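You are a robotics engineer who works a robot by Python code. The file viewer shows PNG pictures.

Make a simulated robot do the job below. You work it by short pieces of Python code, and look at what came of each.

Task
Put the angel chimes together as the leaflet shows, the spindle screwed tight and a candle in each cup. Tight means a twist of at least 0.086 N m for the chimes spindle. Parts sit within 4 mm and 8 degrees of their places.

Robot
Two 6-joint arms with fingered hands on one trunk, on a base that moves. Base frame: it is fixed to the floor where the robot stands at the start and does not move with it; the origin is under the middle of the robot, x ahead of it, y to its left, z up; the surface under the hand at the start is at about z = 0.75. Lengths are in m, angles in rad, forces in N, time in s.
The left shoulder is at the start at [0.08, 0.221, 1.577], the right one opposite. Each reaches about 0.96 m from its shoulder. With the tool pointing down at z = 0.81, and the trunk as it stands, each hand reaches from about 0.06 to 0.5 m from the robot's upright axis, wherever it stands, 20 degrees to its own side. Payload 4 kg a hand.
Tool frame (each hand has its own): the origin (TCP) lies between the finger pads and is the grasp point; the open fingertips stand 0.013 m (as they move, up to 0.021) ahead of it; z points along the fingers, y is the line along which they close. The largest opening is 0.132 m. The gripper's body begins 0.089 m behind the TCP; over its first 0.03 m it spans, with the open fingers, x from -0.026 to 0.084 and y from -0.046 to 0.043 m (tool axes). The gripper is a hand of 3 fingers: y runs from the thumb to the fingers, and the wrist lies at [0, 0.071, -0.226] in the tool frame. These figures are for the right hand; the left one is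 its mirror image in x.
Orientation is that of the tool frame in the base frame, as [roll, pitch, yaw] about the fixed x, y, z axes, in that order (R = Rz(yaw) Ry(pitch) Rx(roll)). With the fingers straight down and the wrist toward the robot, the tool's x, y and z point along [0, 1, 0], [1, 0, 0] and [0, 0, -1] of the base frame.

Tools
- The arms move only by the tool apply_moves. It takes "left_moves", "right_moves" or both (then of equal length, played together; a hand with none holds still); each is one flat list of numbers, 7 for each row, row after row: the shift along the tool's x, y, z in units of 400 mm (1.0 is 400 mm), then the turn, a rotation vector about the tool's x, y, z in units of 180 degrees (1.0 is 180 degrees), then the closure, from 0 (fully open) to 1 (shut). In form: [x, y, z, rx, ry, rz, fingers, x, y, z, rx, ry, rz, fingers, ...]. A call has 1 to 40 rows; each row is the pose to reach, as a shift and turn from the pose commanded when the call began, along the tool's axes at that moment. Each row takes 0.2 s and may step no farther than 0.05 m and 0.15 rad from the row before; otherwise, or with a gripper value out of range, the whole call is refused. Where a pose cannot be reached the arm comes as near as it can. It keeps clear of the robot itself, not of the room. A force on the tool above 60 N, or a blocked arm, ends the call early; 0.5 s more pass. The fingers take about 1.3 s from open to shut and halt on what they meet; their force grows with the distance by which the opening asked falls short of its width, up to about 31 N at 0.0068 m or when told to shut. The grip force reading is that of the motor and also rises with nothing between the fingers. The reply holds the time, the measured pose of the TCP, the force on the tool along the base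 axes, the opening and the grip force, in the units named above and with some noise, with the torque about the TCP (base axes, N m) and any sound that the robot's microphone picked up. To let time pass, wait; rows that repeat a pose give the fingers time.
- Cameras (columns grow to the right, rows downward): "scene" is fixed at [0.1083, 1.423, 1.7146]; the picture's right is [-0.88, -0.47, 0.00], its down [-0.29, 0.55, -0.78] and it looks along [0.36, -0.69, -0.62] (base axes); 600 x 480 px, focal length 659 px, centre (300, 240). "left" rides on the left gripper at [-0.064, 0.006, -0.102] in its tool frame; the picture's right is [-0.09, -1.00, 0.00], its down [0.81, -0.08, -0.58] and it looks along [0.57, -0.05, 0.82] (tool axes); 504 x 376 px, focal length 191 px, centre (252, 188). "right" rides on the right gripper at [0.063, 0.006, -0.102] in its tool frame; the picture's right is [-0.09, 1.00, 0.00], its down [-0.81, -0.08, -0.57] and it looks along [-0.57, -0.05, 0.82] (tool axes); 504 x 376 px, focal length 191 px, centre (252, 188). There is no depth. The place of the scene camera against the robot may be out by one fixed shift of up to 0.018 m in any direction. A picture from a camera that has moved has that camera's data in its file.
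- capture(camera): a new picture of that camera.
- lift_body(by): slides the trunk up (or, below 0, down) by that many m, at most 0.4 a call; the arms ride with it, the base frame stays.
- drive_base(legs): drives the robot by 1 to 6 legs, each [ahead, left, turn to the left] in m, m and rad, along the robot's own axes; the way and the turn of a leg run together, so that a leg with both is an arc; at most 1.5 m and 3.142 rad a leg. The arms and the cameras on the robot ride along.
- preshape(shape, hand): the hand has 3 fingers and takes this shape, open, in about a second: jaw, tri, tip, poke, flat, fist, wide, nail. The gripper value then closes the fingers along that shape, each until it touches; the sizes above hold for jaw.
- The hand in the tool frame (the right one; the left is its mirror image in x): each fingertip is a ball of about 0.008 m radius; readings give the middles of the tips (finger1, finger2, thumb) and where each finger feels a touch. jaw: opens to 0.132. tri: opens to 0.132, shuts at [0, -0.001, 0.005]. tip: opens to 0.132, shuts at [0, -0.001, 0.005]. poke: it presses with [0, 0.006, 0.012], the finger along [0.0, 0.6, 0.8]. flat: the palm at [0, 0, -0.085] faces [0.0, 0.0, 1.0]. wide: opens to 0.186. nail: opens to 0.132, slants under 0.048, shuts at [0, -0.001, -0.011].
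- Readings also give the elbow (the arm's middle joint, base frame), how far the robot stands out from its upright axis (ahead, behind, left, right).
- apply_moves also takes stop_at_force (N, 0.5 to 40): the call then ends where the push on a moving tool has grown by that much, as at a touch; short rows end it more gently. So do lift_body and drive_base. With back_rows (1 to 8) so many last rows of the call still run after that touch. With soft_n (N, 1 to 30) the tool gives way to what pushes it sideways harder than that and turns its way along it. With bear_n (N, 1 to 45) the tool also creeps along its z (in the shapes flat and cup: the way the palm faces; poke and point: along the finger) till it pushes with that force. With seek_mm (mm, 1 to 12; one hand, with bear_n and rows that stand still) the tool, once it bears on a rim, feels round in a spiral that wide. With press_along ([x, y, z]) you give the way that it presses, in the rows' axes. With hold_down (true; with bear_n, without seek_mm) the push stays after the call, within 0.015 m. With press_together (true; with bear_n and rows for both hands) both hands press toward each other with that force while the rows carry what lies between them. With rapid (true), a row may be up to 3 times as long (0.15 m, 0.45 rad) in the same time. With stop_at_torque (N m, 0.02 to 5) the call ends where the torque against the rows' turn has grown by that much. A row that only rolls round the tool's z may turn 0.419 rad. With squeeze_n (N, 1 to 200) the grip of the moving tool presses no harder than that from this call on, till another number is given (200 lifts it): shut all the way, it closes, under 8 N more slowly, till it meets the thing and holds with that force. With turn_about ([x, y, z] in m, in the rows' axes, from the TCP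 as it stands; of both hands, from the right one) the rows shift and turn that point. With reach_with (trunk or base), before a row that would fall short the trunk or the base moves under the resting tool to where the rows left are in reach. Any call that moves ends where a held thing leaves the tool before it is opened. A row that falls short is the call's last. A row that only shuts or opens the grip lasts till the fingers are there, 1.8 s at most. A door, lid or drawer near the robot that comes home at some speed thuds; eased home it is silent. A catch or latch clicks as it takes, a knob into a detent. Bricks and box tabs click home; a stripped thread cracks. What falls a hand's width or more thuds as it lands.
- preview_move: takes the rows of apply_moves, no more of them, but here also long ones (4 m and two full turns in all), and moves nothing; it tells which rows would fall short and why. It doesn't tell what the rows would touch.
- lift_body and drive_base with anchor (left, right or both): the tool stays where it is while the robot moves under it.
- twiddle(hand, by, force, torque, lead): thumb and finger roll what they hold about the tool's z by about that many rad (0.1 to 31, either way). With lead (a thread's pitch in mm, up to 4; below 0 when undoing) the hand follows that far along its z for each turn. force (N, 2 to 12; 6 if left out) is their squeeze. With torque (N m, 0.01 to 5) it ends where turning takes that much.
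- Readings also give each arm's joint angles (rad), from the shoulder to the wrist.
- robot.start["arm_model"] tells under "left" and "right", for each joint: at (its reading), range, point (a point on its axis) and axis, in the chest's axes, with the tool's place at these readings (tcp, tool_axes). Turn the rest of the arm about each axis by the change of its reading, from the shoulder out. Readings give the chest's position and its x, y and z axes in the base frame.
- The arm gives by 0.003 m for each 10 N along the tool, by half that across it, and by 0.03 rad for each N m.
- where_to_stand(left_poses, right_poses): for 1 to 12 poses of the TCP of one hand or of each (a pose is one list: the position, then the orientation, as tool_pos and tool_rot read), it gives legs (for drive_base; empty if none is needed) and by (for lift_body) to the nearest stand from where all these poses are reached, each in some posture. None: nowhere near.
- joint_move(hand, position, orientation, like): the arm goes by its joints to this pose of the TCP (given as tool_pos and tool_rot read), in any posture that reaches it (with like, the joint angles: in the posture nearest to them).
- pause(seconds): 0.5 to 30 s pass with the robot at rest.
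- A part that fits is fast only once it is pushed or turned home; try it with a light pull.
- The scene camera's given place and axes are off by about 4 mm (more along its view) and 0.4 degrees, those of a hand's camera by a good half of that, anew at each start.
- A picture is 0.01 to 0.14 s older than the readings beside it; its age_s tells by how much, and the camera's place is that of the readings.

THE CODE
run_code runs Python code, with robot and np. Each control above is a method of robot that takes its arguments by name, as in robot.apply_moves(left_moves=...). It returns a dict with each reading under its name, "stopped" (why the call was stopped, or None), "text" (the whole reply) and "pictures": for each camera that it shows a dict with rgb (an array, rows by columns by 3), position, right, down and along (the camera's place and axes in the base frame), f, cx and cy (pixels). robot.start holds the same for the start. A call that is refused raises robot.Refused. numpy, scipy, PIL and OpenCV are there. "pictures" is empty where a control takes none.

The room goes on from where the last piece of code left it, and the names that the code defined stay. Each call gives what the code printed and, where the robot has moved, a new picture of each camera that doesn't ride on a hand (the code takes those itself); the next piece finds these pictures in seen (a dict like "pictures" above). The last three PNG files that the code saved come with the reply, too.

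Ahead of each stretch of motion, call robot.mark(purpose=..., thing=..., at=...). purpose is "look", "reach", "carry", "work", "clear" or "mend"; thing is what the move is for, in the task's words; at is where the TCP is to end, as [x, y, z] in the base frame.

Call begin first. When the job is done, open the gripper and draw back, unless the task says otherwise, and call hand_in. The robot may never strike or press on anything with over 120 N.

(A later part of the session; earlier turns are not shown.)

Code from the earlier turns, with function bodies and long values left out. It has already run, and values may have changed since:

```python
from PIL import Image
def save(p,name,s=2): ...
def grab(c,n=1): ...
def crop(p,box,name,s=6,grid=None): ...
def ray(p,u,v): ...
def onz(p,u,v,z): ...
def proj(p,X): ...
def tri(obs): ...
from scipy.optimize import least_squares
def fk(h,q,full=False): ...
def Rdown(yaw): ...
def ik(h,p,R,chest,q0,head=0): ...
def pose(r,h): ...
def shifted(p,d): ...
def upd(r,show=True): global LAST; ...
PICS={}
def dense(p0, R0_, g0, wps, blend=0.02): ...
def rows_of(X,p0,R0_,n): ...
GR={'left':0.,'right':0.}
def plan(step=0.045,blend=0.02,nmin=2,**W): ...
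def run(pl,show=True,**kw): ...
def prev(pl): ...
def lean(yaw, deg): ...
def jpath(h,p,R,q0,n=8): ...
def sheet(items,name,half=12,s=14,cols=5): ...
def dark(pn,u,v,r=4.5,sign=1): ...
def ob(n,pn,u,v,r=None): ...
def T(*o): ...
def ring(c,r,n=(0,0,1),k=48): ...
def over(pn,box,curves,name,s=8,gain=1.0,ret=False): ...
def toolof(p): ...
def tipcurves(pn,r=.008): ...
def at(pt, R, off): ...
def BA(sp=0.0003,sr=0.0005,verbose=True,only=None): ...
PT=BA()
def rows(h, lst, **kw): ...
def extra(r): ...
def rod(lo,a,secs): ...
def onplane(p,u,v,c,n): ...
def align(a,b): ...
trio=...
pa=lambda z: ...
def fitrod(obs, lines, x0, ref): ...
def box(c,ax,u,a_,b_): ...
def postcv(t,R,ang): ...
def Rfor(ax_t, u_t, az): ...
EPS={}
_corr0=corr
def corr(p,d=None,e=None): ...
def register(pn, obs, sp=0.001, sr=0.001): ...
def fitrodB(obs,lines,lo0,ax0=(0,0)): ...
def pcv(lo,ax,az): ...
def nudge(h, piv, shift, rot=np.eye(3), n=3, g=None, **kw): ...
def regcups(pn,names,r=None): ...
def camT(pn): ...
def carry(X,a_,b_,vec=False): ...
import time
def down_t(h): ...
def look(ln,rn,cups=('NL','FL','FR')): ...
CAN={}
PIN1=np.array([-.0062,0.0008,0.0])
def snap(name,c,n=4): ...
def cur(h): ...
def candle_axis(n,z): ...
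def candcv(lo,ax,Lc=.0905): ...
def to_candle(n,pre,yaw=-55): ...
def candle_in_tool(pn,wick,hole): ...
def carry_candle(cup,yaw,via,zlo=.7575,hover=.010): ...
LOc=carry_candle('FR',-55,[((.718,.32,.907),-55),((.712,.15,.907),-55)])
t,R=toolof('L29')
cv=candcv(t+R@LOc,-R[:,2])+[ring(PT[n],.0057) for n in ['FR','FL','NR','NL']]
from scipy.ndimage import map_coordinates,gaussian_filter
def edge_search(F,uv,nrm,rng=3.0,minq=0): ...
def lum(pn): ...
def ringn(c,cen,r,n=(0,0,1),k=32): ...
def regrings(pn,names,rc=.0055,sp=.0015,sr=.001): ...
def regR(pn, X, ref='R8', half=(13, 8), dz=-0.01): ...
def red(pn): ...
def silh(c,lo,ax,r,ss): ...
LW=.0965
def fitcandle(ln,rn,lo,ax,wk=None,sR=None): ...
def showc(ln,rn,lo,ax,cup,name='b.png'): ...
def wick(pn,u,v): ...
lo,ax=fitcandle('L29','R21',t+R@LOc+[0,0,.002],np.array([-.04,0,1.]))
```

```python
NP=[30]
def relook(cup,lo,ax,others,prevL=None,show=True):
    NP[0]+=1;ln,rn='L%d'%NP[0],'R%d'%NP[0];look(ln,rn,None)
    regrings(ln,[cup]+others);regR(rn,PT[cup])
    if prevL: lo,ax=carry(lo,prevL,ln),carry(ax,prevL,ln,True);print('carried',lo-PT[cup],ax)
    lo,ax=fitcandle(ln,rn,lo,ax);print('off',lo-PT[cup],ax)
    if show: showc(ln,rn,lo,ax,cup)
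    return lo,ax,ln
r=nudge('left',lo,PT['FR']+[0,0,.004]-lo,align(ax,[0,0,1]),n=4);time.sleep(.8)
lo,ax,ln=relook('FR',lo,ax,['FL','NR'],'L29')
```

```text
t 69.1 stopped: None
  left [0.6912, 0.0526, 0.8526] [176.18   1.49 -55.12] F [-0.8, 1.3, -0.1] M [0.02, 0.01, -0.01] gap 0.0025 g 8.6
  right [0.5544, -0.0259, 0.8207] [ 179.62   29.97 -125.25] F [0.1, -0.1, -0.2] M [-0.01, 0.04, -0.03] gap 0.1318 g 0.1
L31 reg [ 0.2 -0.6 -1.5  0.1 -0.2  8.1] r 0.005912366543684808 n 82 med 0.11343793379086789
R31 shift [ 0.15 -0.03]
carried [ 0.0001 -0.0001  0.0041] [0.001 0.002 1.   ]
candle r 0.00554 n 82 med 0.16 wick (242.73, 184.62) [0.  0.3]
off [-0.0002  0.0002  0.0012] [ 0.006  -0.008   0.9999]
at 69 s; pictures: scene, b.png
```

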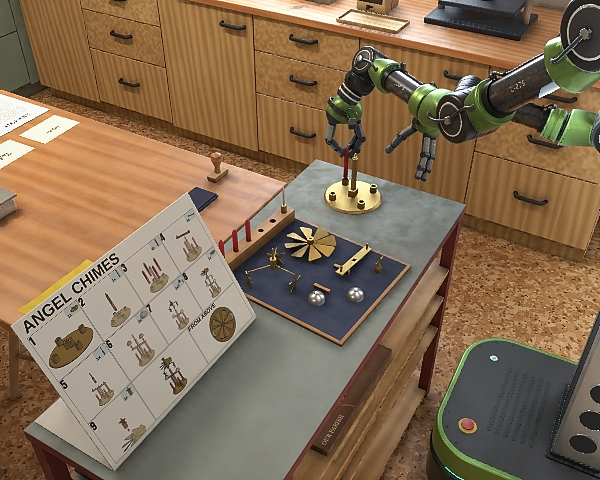

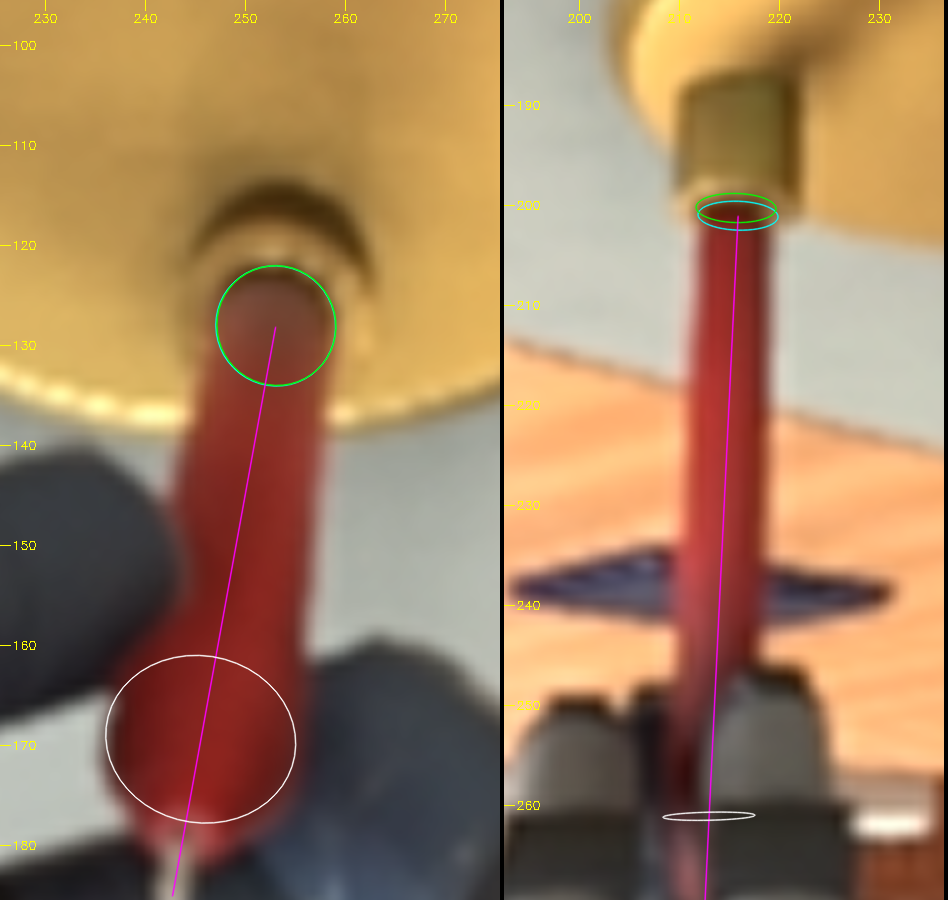

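```python
def insert(d=(0,0,0),depth=.027,f=3,h='left'):
    d=np.array([d[0],d[1],0.]);z0=cur(h)[0][2];zs=np.linspace(.001,depth,int(depth/.004)+2)
    r=rows(h,[(d-[0,0,z],GR[h]) for z in zs],stop_at_force=f);time.sleep(.3);print('went down',z0-cur(h)[0][2]);extra(r);return r
r=insert()
look('L32','R32',None)
Image.fromarray(np.hstack([over('R32',(195,180,240,270),[],'',10,1.2,True),over('L32',(225,105,280,195),[],'',10,1.3,True)])).save('b.png')
```

```text
t 71.2 stopped: stopped in row 8 (left hand): the force on the tool changed by as much as was asked; the commanded pose now lies on the row's line, as far along as the tool got
  left [0.6909, 0.052, 0.834] [176.18   1.49 -55.  ] F [0.1, -0.4, 1.5] M [0.04, 0.01, -0.02] gap 0.0028 g 8.8
  right [0.5548, -0.0259, 0.8206] [ 179.62   29.97 -125.25] F [-0.3, -0.1, 1.7] M [0.01, 0.0, 0.0] gap 0.1318 g 0.0
went down 0.02007920406351804
   left_fingertips [[-0.0123, 0.0124, 0.0053], [0.0116, 0.002, 0.0021], [-0.0004, -0.0091, 0.0043]]
   left_touch [[-0.0087, 0.0065, 0.0054], None, [-0.0026, -0.0034, 0.0043]]
   right_fingertips [[0.0129, 0.0738, 0.0045], [-0.0122, 0.0744, 0.0051], [-0.0008, -0.0755, 0.004]]
   left joints allow a turn about the tool's z of [0.873, -0.524]
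   stopped in row 8 (left hand) the force on the tool changed by as much as was asked; the commanded pose now lies on the row's line, as far along as the tool got
at 71 s; pictures: scene, b.png
```

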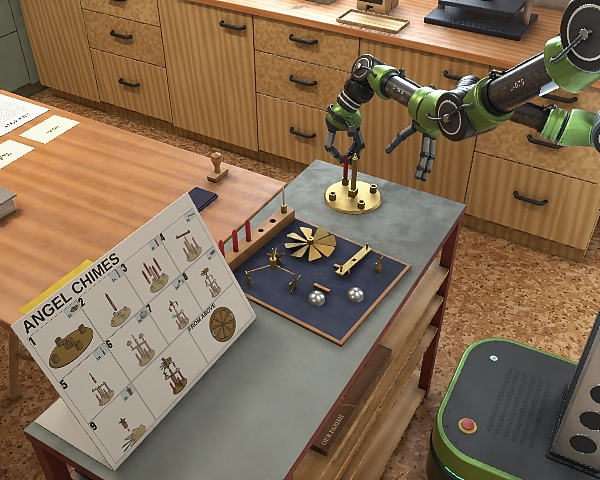

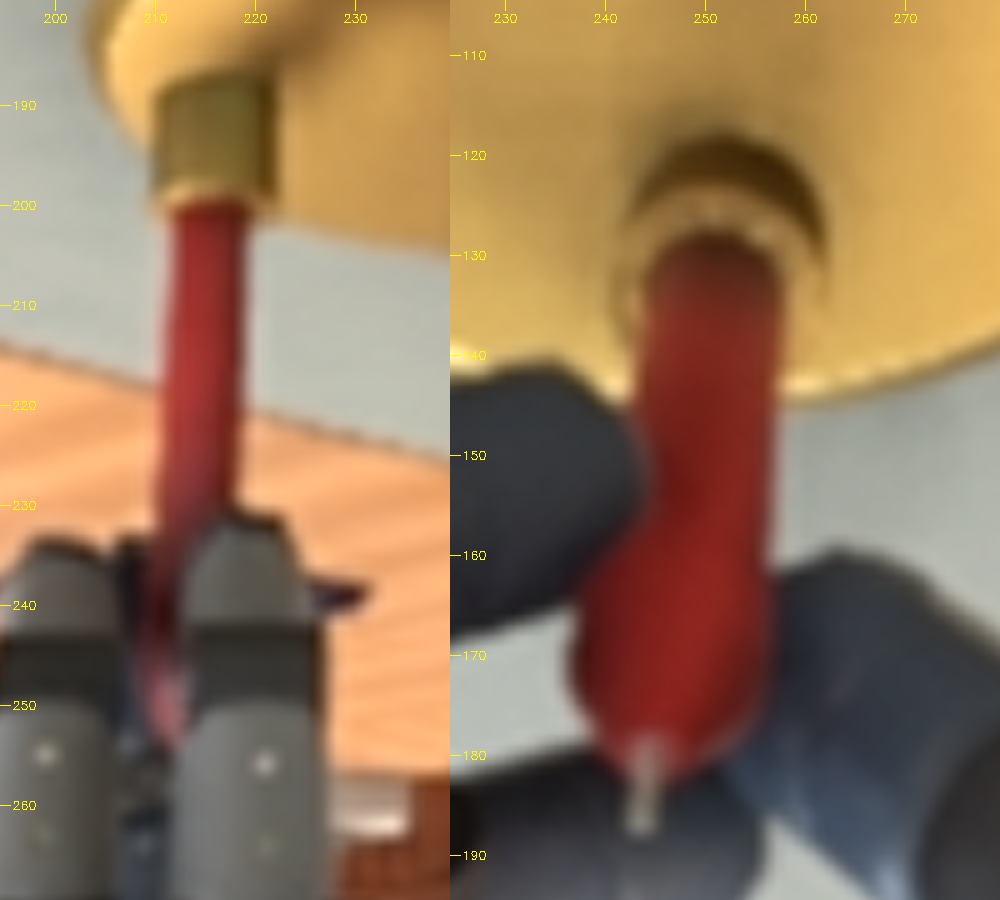

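```python
r=rows('left',[([0,0,0],1.0)]*5,bear_n=6,press_along=down_t('left'));extra(r)
look('L33','R33',None)
Image.fromarray(np.hstack([over('R32',(195,180,240,270),[],'',10,1.2,True),over('R33',(195,180,240,270),[],'',10,1.2,True),over('L33',(225,105,280,195),[],'',10,1.3,True)])).save('b.png')
```

```text
t 72.5 stopped: None
  left [0.6912, 0.052, 0.8328] [176.3    1.49 -55.  ] F [-0.4, 0.7, 6.3] M [0.04, 0.04, 0.01] gap 0.0032 g 9.0
  right [0.5525, -0.0265, 0.8196] [ 179.62   29.97 -125.25] F [-0.5, -0.2, 0.4] M [0.01, 0.04, 0.03] gap 0.1318 g 0.1
   left_mean force [-0.12, 0.18, 4.67]
   left_fingertips [[-0.0123, 0.0124, 0.0053], [0.0116, 0.002, 0.0021], [-0.0004, -0.0091, 0.0043]]
   left_touch [[-0.0091, 0.0066, 0.0048], None, [-0.0035, -0.0034, 0.0041]]
   right_mean force [-0.02, -0.03, 0.02]
   right_fingertips [[0.0129, 0.0738, 0.0045], [-0.0122, 0.0744, 0.0051], [-0.0008, -0.0755, 0.004]]
   left joints allow a turn about the tool's z of [0.873, -0.524]
at 72 s; pictures: scene, b.png
```

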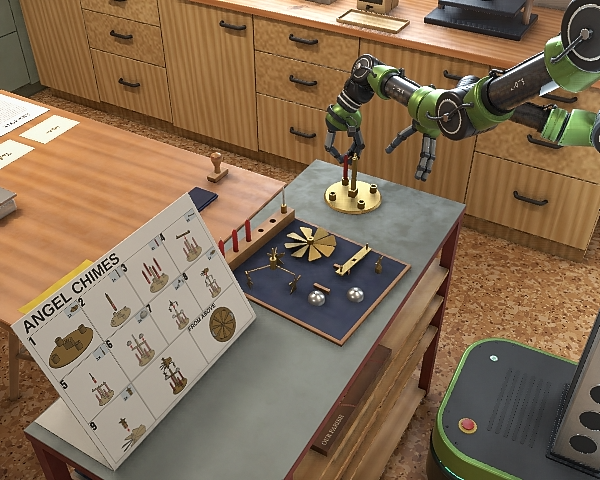

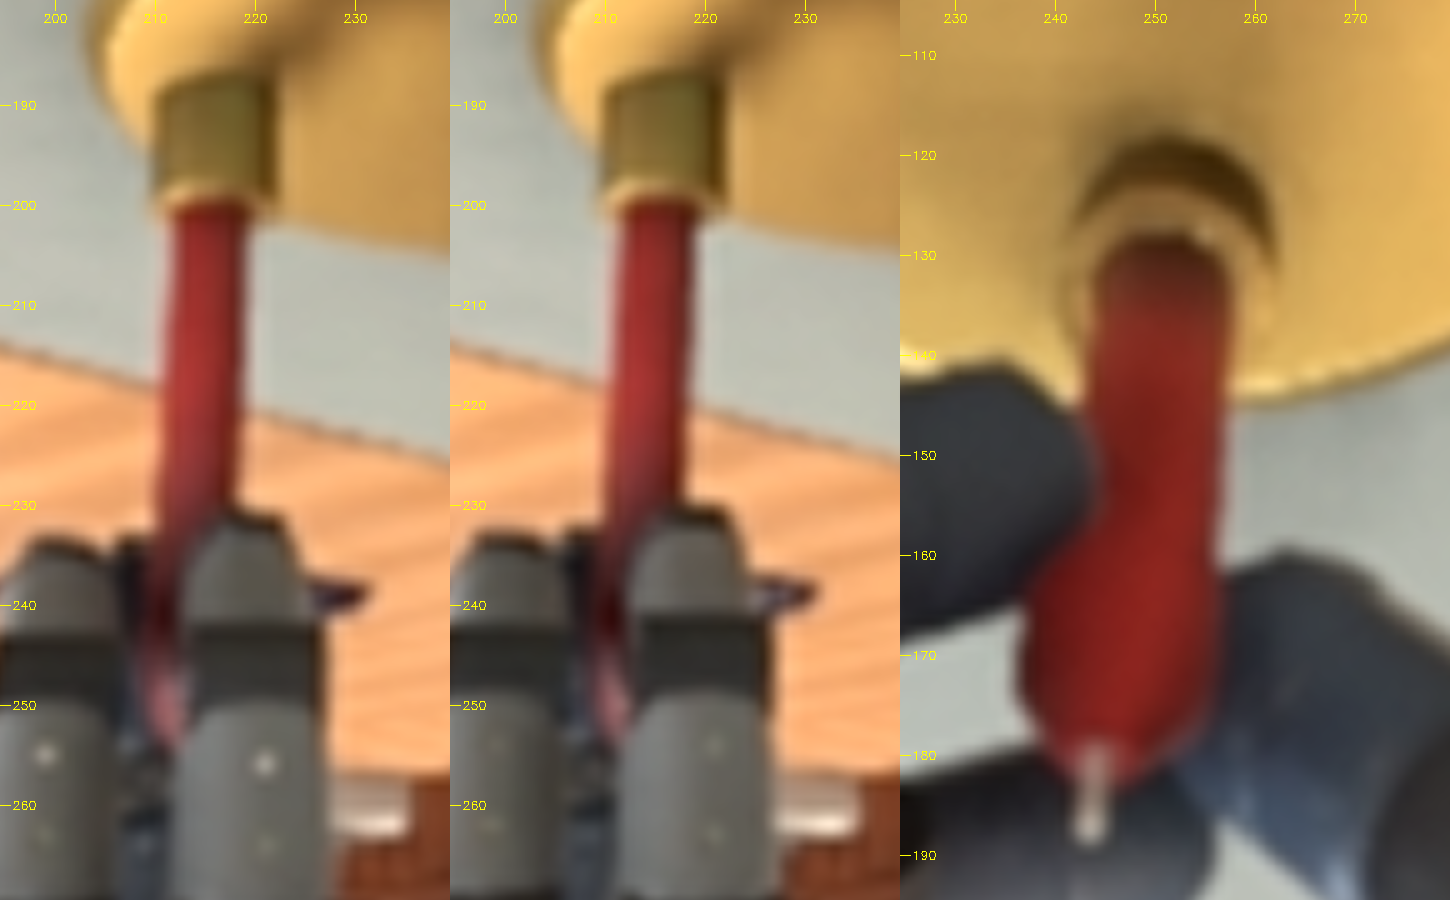

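```python
def release(g=.78,thing='candle',h='left'):
    robot.mark(purpose='clear',thing=thing,at=(cur(h)[0]+[0,0,.07]).tolist())
    r=rows(h,[([0,0,0],g)]);time.sleep(.2);extra(r);return r
r=release()
assert 'left_touch' not in r or all(x is None for x in r['left_touch'])
p0,R0_=cur('left')
g=to_candle('c2',[(p0+[0,0,.08],R0_,.8),((.72,.2,.91),-55,.8)])
L34=snap('L34','left');print(cur('left')[0]-g)
X=CAN['c2'][0]
over('L34',(190,100,320,230),tipcurves('L34')+[ring(CAN['c2'][1],.0065),ring(X-[0,0,.008],.0053),X,X+[0,0,.008]],'a.png',8,1.3)
print(wick('L34',248,186))
```

```text
t 74.6 stopped: None
  left [0.6917, 0.0521, 0.8328] [176.18   1.49 -55.12] F [-0.1, 0.2, -1.1] M [-0.05, 0.0, 0.0] gap 0.0294 g 0.1
  right [0.5527, -0.0266, 0.8195] [ 179.62   29.97 -125.25] F [-0.3, -0.6, 0.0] M [0.01, 0.01, 0.0] gap 0.1318 g 0.0
   left_mean force [0.12, 0.17, 0.7]
   left_fingertips [[-0.0127, 0.0232, 0.0052], [0.012, 0.0219, 0.0047], [0.0001, -0.0225, 0.0037]]
   right_mean force [-0.02, -0.17, -0.23]
   right_fingertips [[0.0129, 0.0738, 0.0045], [-0.0122, 0.0744, 0.0051], [-0.0008, -0.0755, 0.004]]
   left joints allow a turn about the tool's z of [0.873, -0.524]
[18] every row is in reach
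left fingertips at the last pose, as now bent (base frame): [[0.743, 0.41, 0.828], [0.757, 0.391, 0.828], [0.787, 0.427, 0.829]]
t 79.1 stopped: None
  left [0.7684, 0.4154, 0.8321] [179.97   0.11 -55.  ] F [-0.2, -0.5, 0.2] M [0.02, 0.04, -0.02] gap 0.0276 g 0.1
  right [0.5526, -0.0264, 0.8205] [ 179.62   29.85 -125.31] F [0.6, 0.7, -0.3] M [-0.02, -0.01, -0.03] gap 0.1318 g 0.1
[-0.001   0.0021 -0.0022]
(240.93, 183.83)
at 79 s; pictures: scene, a.png
```

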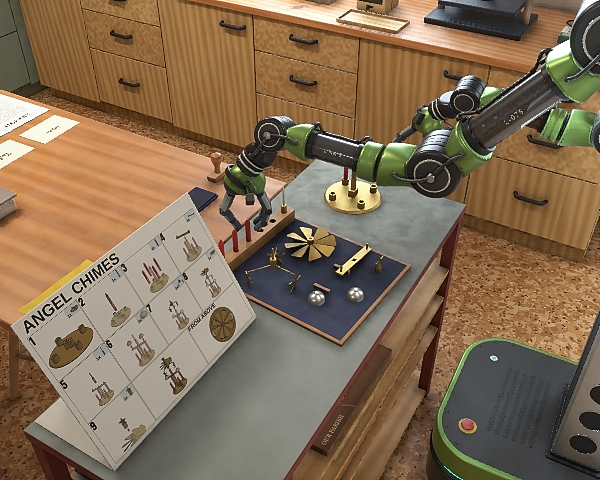

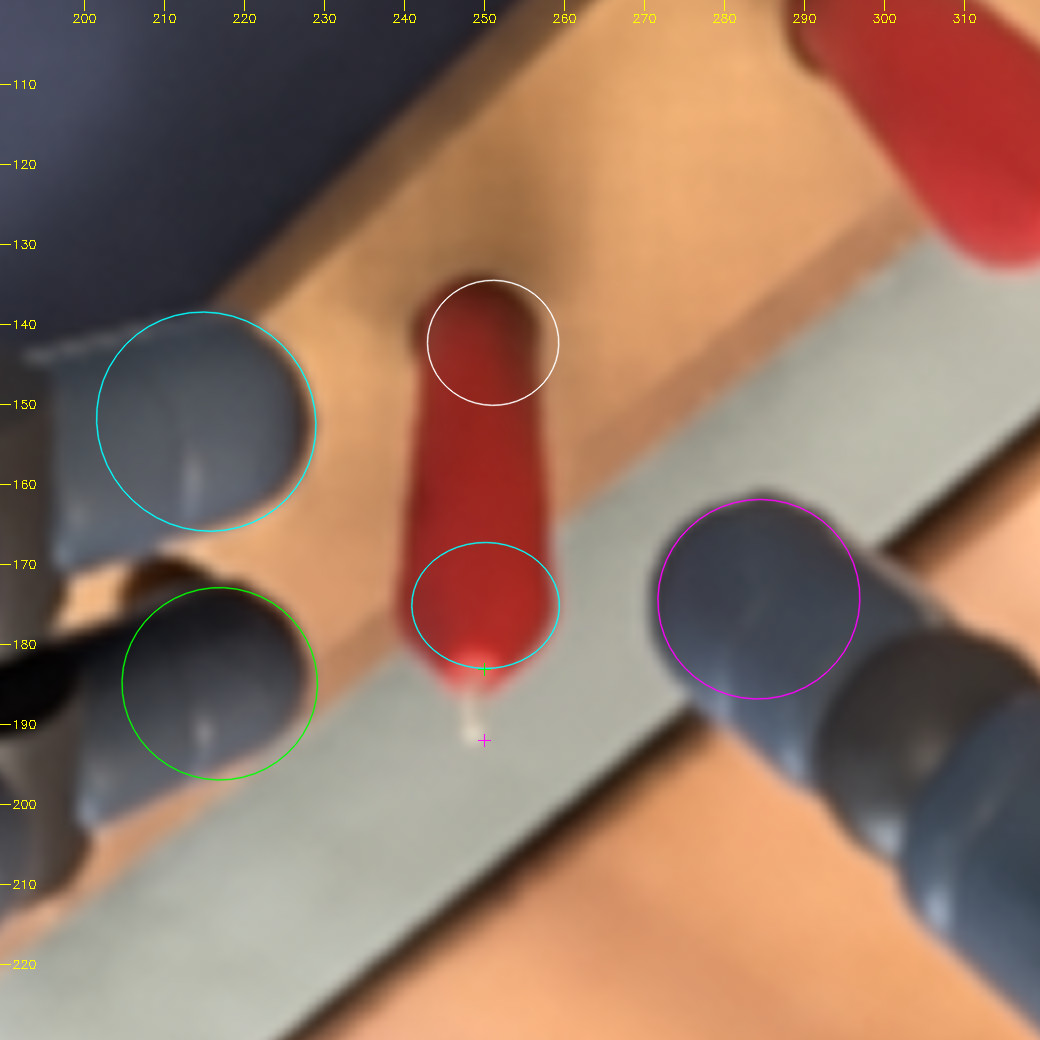

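```python
PIN1=np.array([-.0062,0.0016,0.0])
def pinch_candle(pn,wk,hole):
    m,R=candle_in_tool(pn,wk,hole)
    d=R@np.r_[(m-PIN1)[:2],0];d[2]=.834-cur('left')[0][2];print(d)
    r=rows('left',[(d,0.84),(d,0.86),(d,1.0)],squeeze_n=9);time.sleep(.6);extra(r)
    tc=r.get('left_touch');return tc is not None and tc[0] is not None and tc[2] is not None
ok=pinch_candle('L34',(248.4,191.3),(249.3,141.5))
if ok:
    LOc=carry_candle('FL',-95,[((.718,.34,.907),-70)],zlo=.7595)
    look('L35','R35',None);S12=snap('S12','scene',4)
    t,R=toolof('L35');cv=candcv(t+R@LOc,-R[:,2])+[ring(PT[n],.0057) for n in ['FR','FL','NR','NL']]
    over('L35',(140,20,370,220),cv,'a.png',6,1.3)
    trio('L35','S12','R35',PT['FL']+[0,0,.045],cv,'b.png',hl=(25,45),hs=(12,22),hr=(22,45))
```

```text
wick [-0.0046  0.0012 -0.0219] hole [-0.0045  0.0014  0.0441] at tips [-0.0046  0.0013  0.005 ]
[ 0.0012 -0.0011  0.0012]
t 81.5 stopped: None
  left [0.7698, 0.4128, 0.834] [-179.91    0.23  -55.  ] F [-0.4, 0.4, 0.3] M [-0.01, 0.04, -0.06] gap 0.0044 g 9.2
  right [0.5526, -0.0264, 0.8206] [ 179.62   29.85 -125.31] F [0.4, 0.9, -0.2] M [0.01, -0.02, 0.01] gap 0.1318 g 0.1
   left_mean force [-0.27, -0.05, 0.04]
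   left_fingertips [[-0.0115, 0.0127, 0.0062], [0.0129, 0.0027, 0.0031], [0.0008, -0.0101, 0.0032]]
   left_touch [[-0.0088, 0.0076, 0.006], None, [-0.0041, -0.0035, 0.0033]]
   right_mean force [0.2, 0.22, 0.18]
   right_fingertips [[0.0129, 0.0738, 0.0045], [-0.0122, 0.0744, 0.0051], [-0.0008, -0.0755, 0.004]]
   left joints allow a turn about the tool's z of [0.349, -1.047]
[17] every row is in reach
left fingertips at the last pose, as now bent (base frame): [[0.675, 0.142, 0.856], [0.683, 0.117, 0.859], [0.696, 0.128, 0.859]]
t 85.4 stopped: None
  left [0.6859, 0.1278, 0.8627] [-179.74   -0.06  -94.94] F [-0.1, -0.2, 0.0] M [0.0, -0.02, 0.02] gap 0.003 g 8.9
  right [0.5538, -0.0272, 0.8193] [ 179.56   29.97 -125.25] F [-0.6, 0.6, -0.7] M [0.0, 0.0, 0.0] gap 0.1318 g 0.0
   left_fingertips [[-0.012, 0.0111, 0.006], [0.0129, 0.0027, 0.0031], [0.0008, -0.0101, 0.0032]]
   left_touch [[-0.0085, 0.0055, 0.0055], None, [-0.0028, -0.0042, 0.0036]]
   right_fingertips [[0.0129, 0.0738, 0.0045], [-0.0122, 0.0744, 0.0051], [-0.0008, -0.0755, 0.004]]
   left joints allow a turn about the tool's z of [0.175, -5.76]
at 85 s; pictures: scene, a.png, b.png
```

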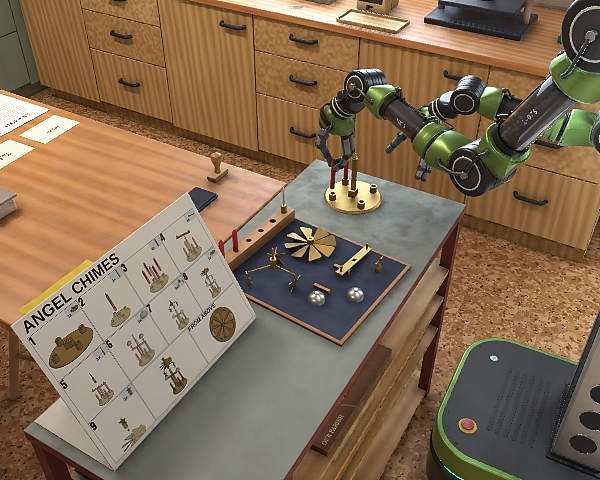

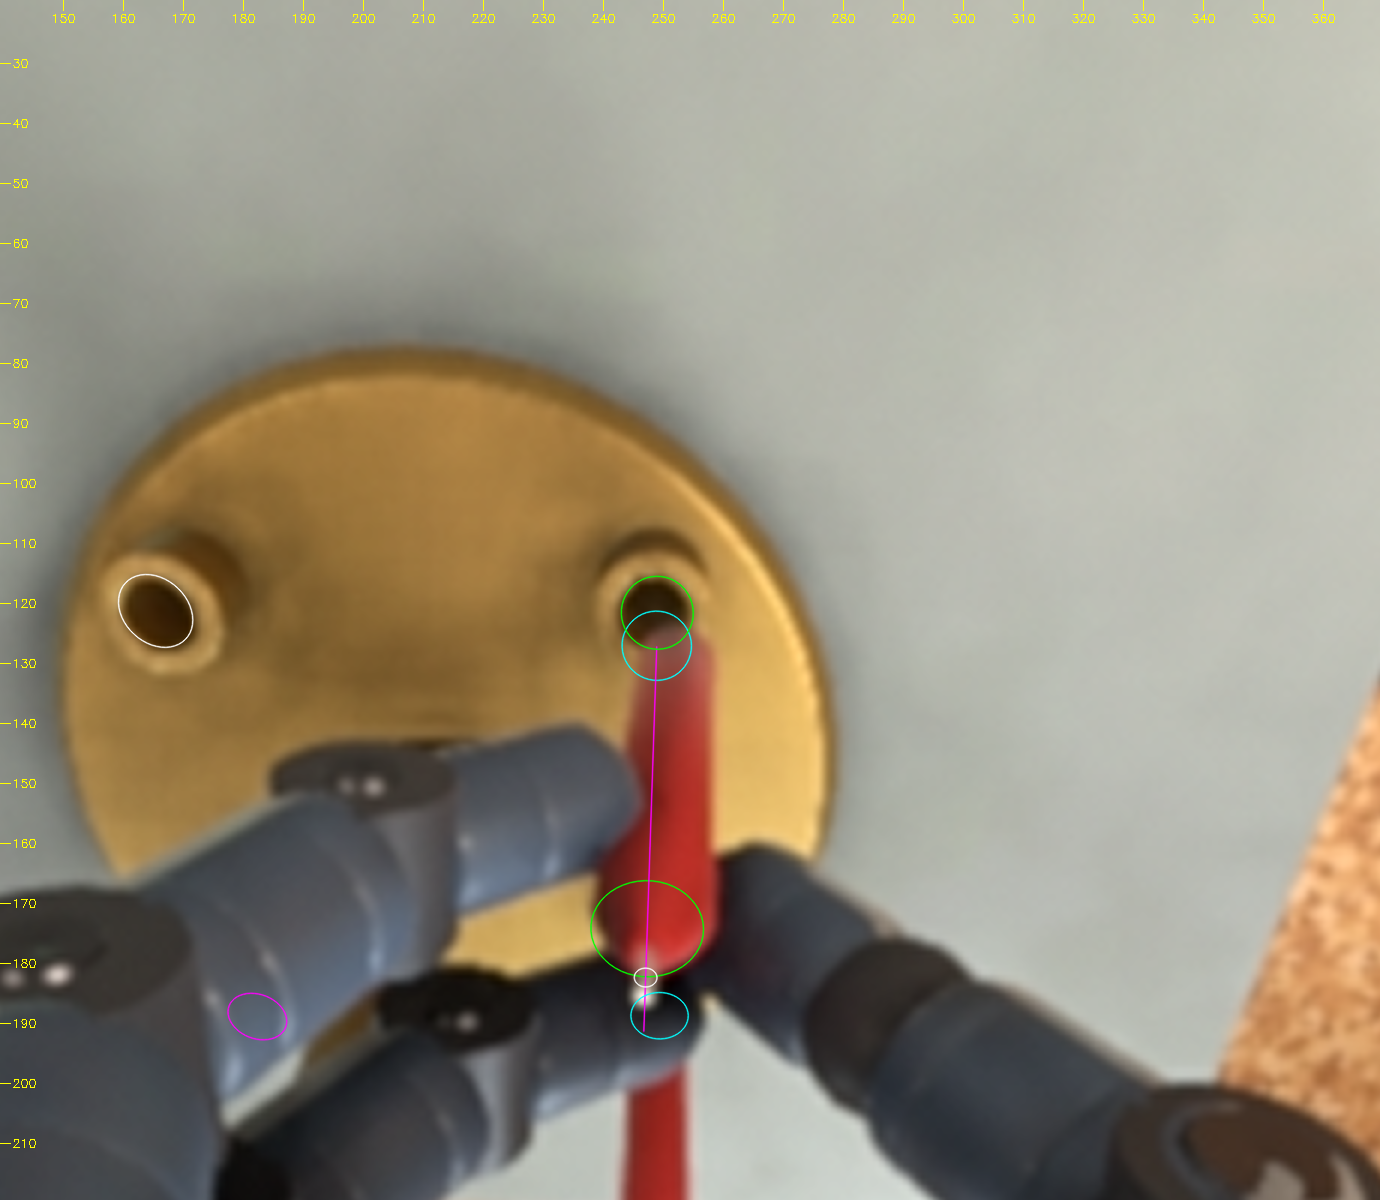

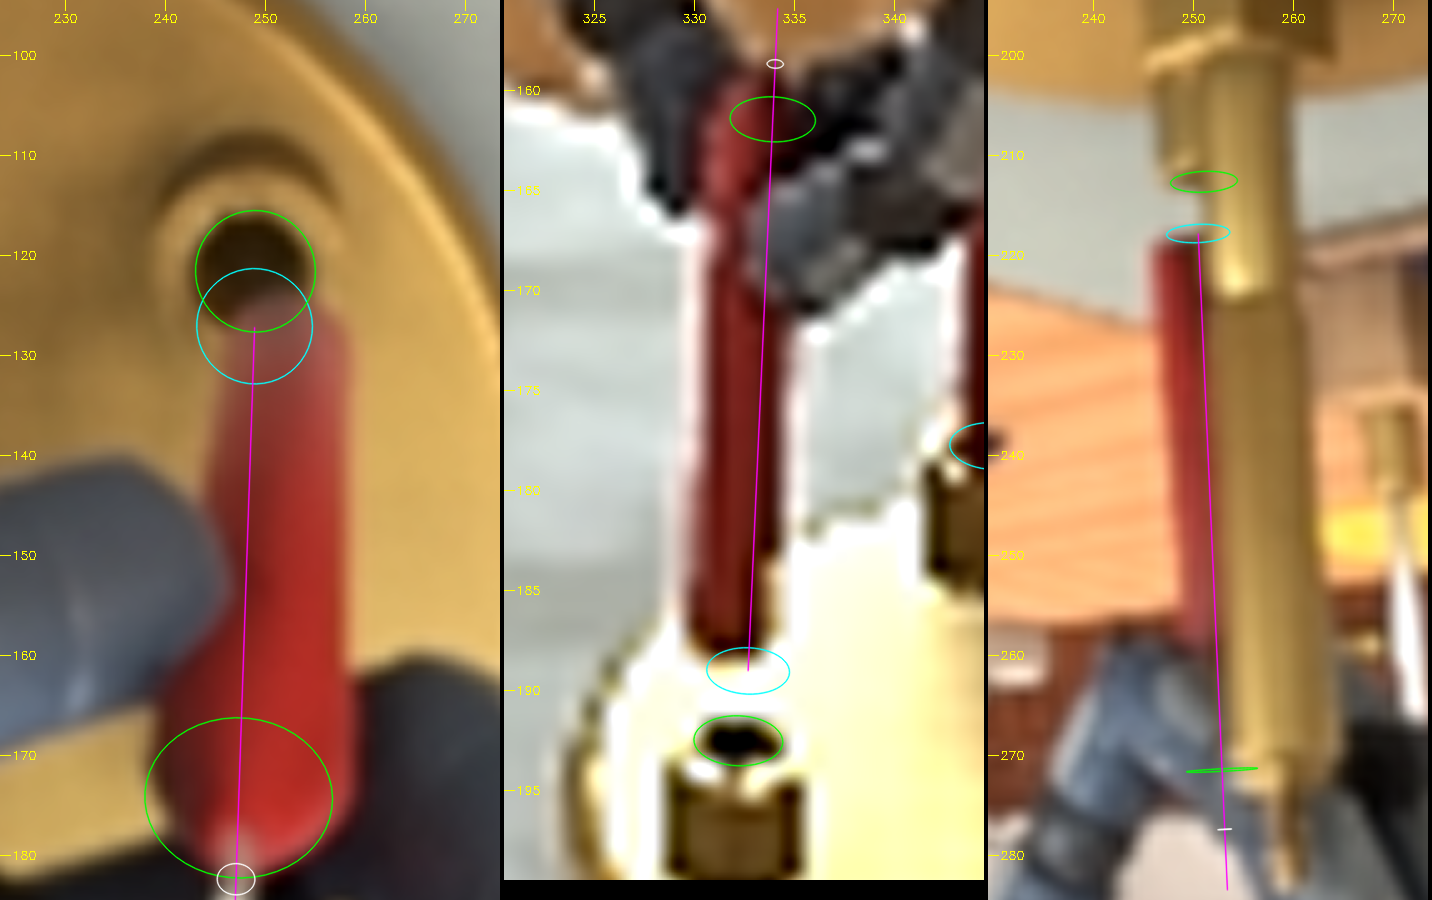

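```python
def fitcandle(ln,rn,lo,ax,wk=None,keepR=None,zt=None):
    x=np.r_[lo,ax[:2]/ax[2],.00556];SS={ln:np.linspace(.002,.03,10),rn:np.linspace(.003,.06,20)}
    if wk is None: wk=wick(ln,245,186)
    un=lambda x:(x[:3],np.r_[x[3:5],1]/np.linalg.norm(np.r_[x[3:5],1]))
    cp,_=camT(ln);zc=toolof(ln)[1][:,2]
    for rng in (5,3,1.5,1.5):
        D={}
        for pn in SS:
            uv,nr=silh(corr(pn),*un(x),x[5],SS[pn]);m,ok=edge_search(red(pn),uv,nr,rng,6)
            if pn==rn and keepR is not None: ok&=keepR(uv,nr)
            if zt is not None and pn==rn: ok[2*len(SS[pn]):]=False
            D[pn]=(m,nr,ok)
        def f(x):
            l_,a_=un(x)
            return np.r_[np.concatenate([((silh(corr(pn),l_,a_,x[5],SS[pn])[0]-D[pn][0])*D[pn][1]).sum(1)[D[pn][2]] for pn in SS]),(x[5]-.00556)/.00005,0 if zt is None else (x[2]-zt)/.0001,2*(proj(corr(ln),l_+a_*LW)-wk)*[1,.3]]
        s=least_squares(f,x,x_scale=[1e-3]*3+[1e-2]*2+[1e-3],loss='soft_l1',f_scale=.3);x=s.x
    print('candle r',x[5].round(5),'n',len(s.fun),'med',np.median(abs(s.fun)).round(2),'wick',wk,s.fun[-2:].round(1));return un(x)
def relook(cup,lo,ax,others,prevL,keepR=None,wk=None,regX=None):
    NP[0]+=1;ln,rn='L%d'%NP[0],'R%d'%NP[0];look(ln,rn,None)
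    regrings(ln,[cup]+others);regR(rn,PT[cup] if regX is None else regX)
    lo,ax=carry(lo,prevL,ln),carry(ax,prevL,ln,True);print('carried',lo-PT[cup],ax)
    lo,ax=fitcandle(ln,rn,lo,ax,wk,keepR,lo[2]);print('off',lo-PT[cup],ax)
    showc(ln,rn,lo,ax,cup)
    return lo,ax,ln
NP[0]=40
keepFL=lambda uv,nr:(nr[:,0]<-.8)|((abs(nr[:,0])<.8)&(uv[:,0]<250.5))
regrings('L35',['FL','NL']);regR('R35',PT['NR'])
lo,ax=fitcandle('L35','R35',t+R@LOc+[0.002,0,.002],np.array([-.02,0,1.]),(246.7,185.5),keepFL);print(lo-PT['FL'],ax,R.T@(lo-t));showc('L35','R35',lo,ax,'FL','a.png')
if np.linalg.norm((lo-PT['FL'])[:2])<.006 and .008<(lo-PT['FL'])[2]<.016:
    r=nudge('left',lo,PT['FL']+[0,0,.004]-lo,align(ax,[0,0,1]),n=4);time.sleep(.8)
    lo,ax,ln=relook('FL',lo,ax,['NL'],'L35',keepFL,regX=PT['NR'])
```

```text
L35 reg [ 0.4  0.2 -2.1  0.  -0.1  0.4] r 0.005749980568375316 n 56 med 0.10021781422585128
R35 shift [-0.03 -0.02]
candle r 0.00556 n 56 med 0.11 wick (246.7, 185.5) [0.1 0.1]
[ 0.0036 -0.0034  0.0121] [-0.0378  0.0489  0.9981] [-0.0049 -0.0016  0.0722]
t 86.6 stopped: None
  left [0.685, 0.1286, 0.8531] [177.73   2.75 -94.82] F [-0.9, 0.4, -1.1] M [-0.01, -0.02, 0.02] gap 0.003 g 9.8
  right [0.5538, -0.0271, 0.8194] [ 179.56   29.97 -125.25] F [0.3, 0.1, 1.3] M [-0.01, -0.02, 0.01] gap 0.1318 g 0.0
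L41 reg [-0.8 -0.2  0.1  0.  -0.1 10.5] r 0.005746391769316803 n 45 med 0.08587580720710196
R41 shift [-0.04 -0.02]
carried [-0.0005 -0.0001  0.0032] [-0.0069 -0.0012  1.    ]
candle r 0.00556 n 55 med 0.13 wick (246.71, 185.14) [0. 1.]
off [-0.0001  0.0008  0.0032] [-0.0115 -0.0175  0.9998]
at 87 s; pictures: scene, a.png, b.png
```

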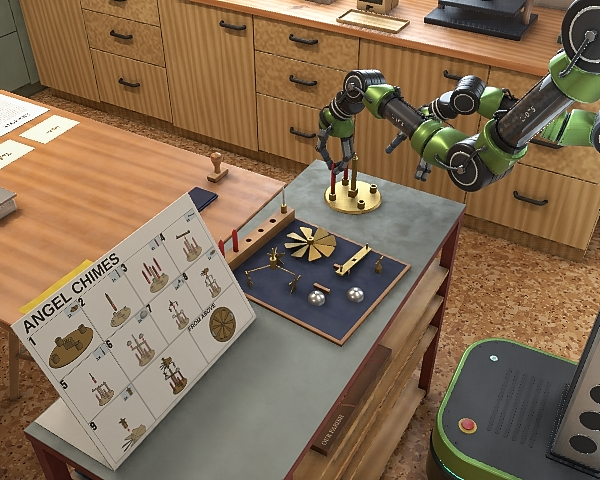

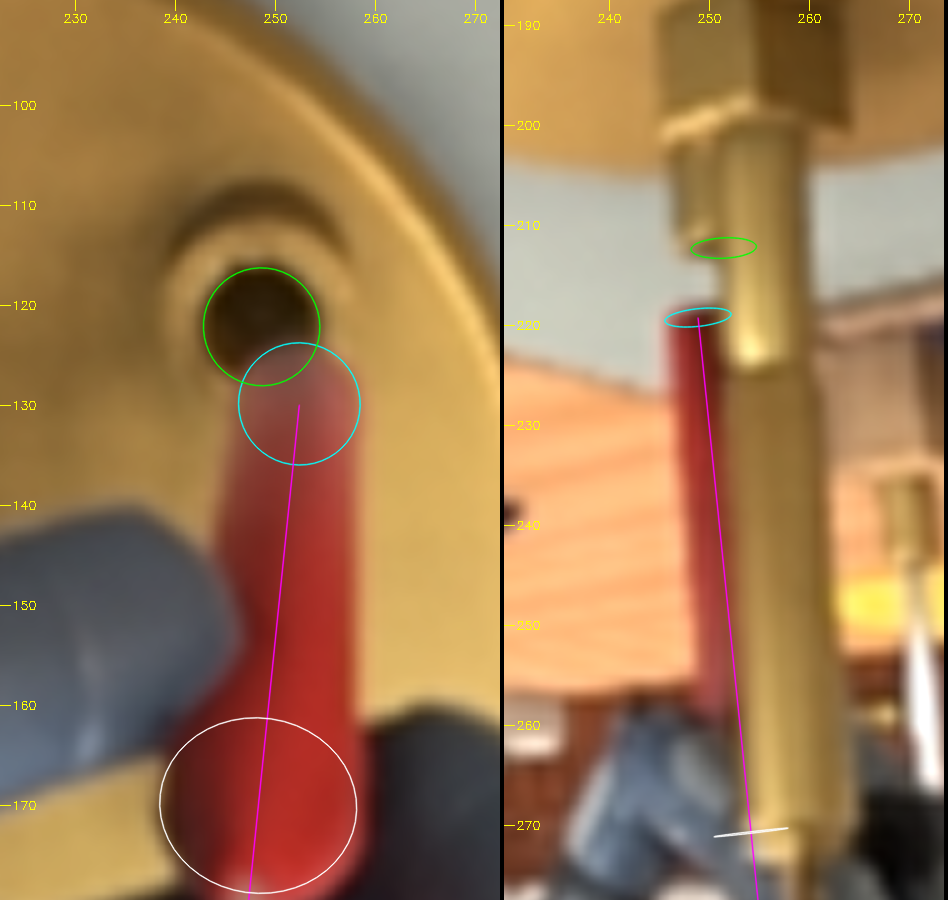

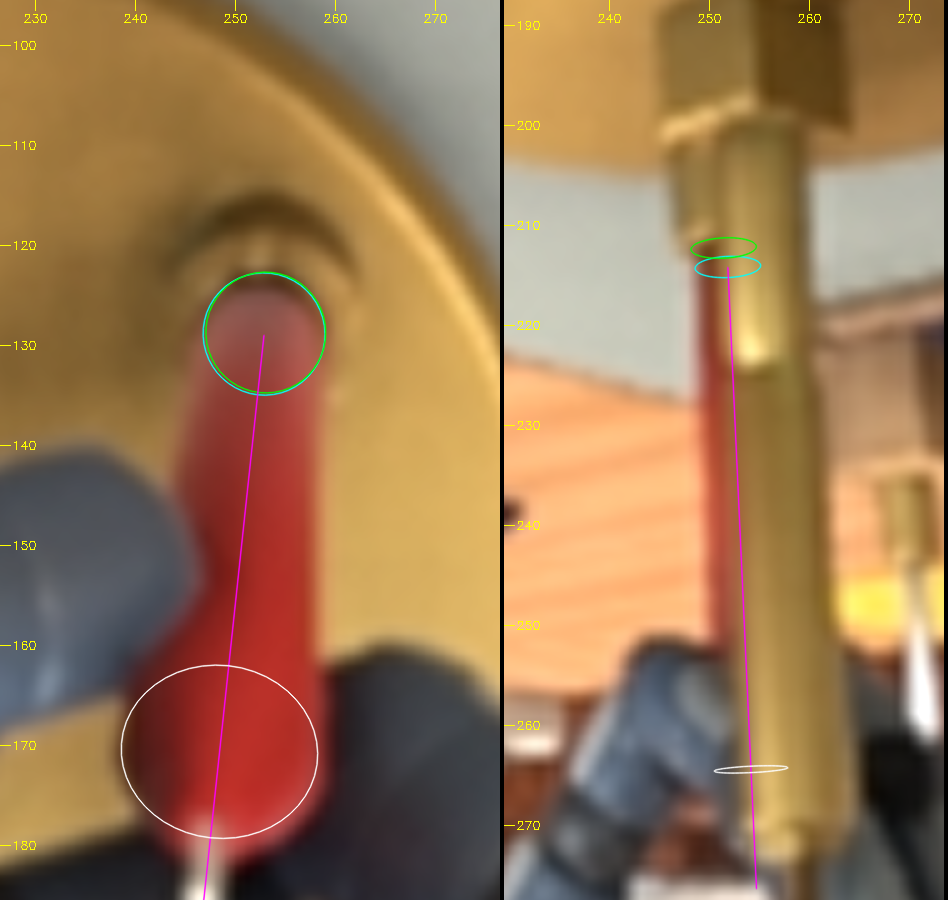

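```python
r=insert((.0002,-.0004),f=4)
look('L42','R42',None)
Image.fromarray(np.hstack([over('R42',(230,180,275,270),[],'',10,1.2,True),over('L42',(225,105,280,195),[],'',10,1.3,True)])).save('b.png')
```

```text
t 89.0 stopped: stopped in row 8 (left hand): the force on the tool changed by as much as was asked; the commanded pose now lies on the row's line, as far along as the tool got
  left [0.6867, 0.1273, 0.8331] [177.62   2.75 -94.82] F [0.0, 0.7, 1.0] M [-0.01, -0.01, -0.03] gap 0.0027 g 9.2
  right [0.5541, -0.0271, 0.8192] [ 179.56   29.97 -125.25] F [-0.2, 0.0, -0.1] M [0.02, 0.02, 0.01] gap 0.1318 g 0.0
went down 0.020199815480593575
   left_fingertips [[-0.0122, 0.0108, 0.0055], [0.0129, 0.0027, 0.0031], [-0.0005, -0.0097, 0.0041]]
   left_touch [[-0.0086, 0.0061, 0.0047], None, [-0.0028, -0.0041, 0.0037]]
   right_fingertips [[0.0129, 0.0738, 0.0045], [-0.0122, 0.0744, 0.0051], [-0.0008, -0.0755, 0.004]]
   left joints allow a turn about the tool's z of [0.175, -1.745]
   stopped in row 8 (left hand) the force on the tool changed by as much as was asked; the commanded pose now lies on the row's line, as far along as the tool got
at 89 s; pictures: scene, b.png
```

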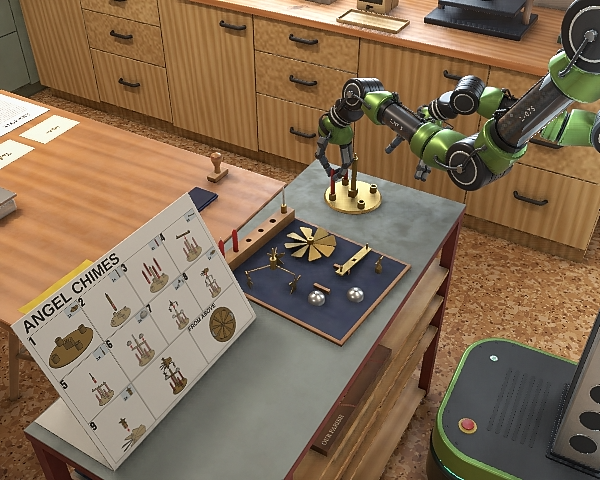

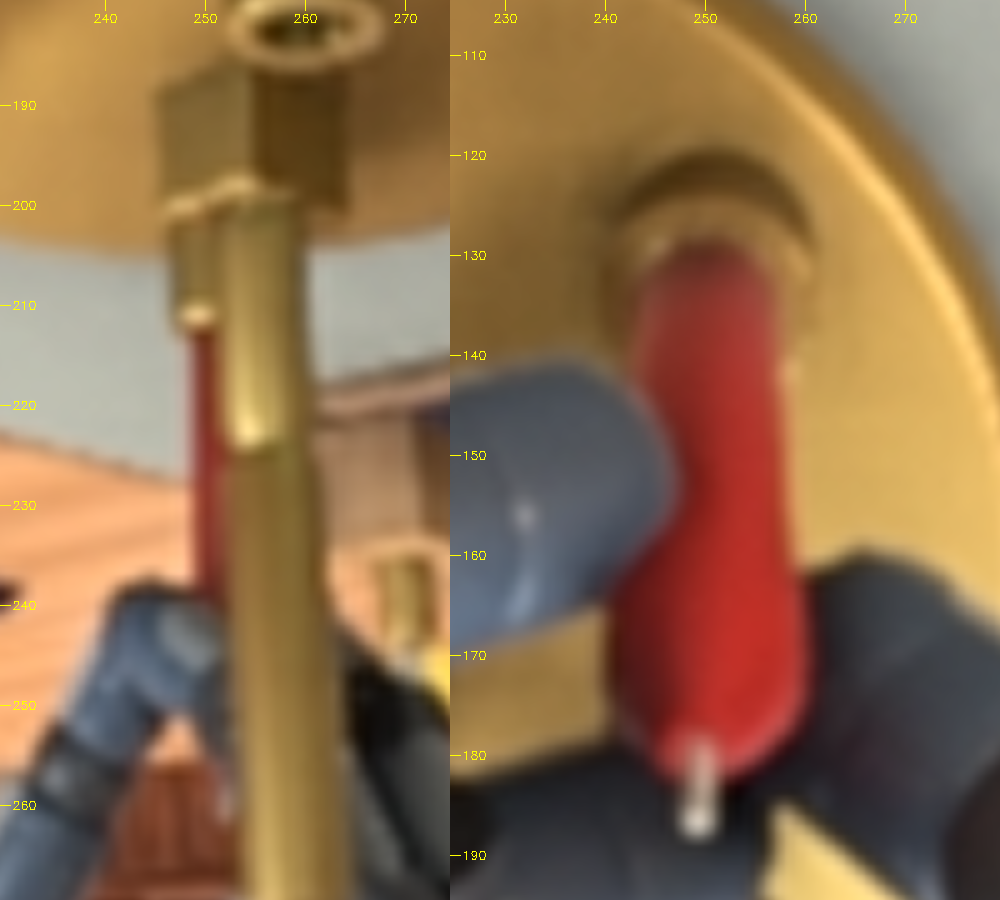

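```python
r=release(.8)
assert 'left_touch' not in r or all(x is None for x in r['left_touch'])
p0,R0_=cur('left')
g=to_candle('c1',[(p0+[0,0,.08],R0_,.8),((.73,.28,.91),-70,.8)],-50)
L43=snap('L43','left');print(cur('left')[0]-g)
X=CAN['c1'][0]
over('L43',(190,100,320,230),tipcurves('L43')+[ring(CAN['c1'][1],.0065),ring(X-[0,0,.008],.0053),X,X+[0,0,.008]],'a.png',8,1.3)
over('L43',(0,0,504,376),[],'b.png',3)
```

```text
t 90.2 stopped: None
  left [0.6855, 0.1276, 0.8335] [177.62   2.75 -94.82] F [-0.6, -0.8, -0.5] M [-0.01, 0.05, 0.04] gap 0.0257 g 0.1
  right [0.5538, -0.0271, 0.8194] [ 179.56   29.97 -125.25] F [-0.2, -0.2, 0.6] M [-0.01, 0.0, 0.0] gap 0.1318 g 0.0
   left_mean force [0.09, -0.18, 0.77]
   left_fingertips [[-0.0117, 0.021, 0.0055], [0.0123, 0.0204, 0.0061], [0.0002, -0.0221, 0.0038]]
   right_mean force [0.36, -0.23, 0.0]
   right_fingertips [[0.0129, 0.0738, 0.0045], [-0.0122, 0.0744, 0.0051], [-0.0008, -0.0755, 0.004]]
   left joints allow a turn about the tool's z of [0.175, -1.745]
[17] every row is in reach
left fingertips at the last pose, as now bent (base frame): [[0.753, 0.455, 0.827], [0.769, 0.437, 0.828], [0.794, 0.473, 0.829]]
t 94.0 stopped: None
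  left [0.7771, 0.4601, 0.8315] [179.62  -0.29 -50.19] F [0.1, 0.4, 0.9] M [-0.02, 0.03, -0.02] gap 0.026 g 0.1
  right [0.5524, -0.0264, 0.82] [ 179.74   29.91 -125.19] F [-0.6, 0.2, -0.5] M [0.01, 0.02, 0.02] gap 0.1318 g 0.1
[ 0.001   0.0005 -0.003 ]
at 94 s; pictures: scene, a.png, b.png
```

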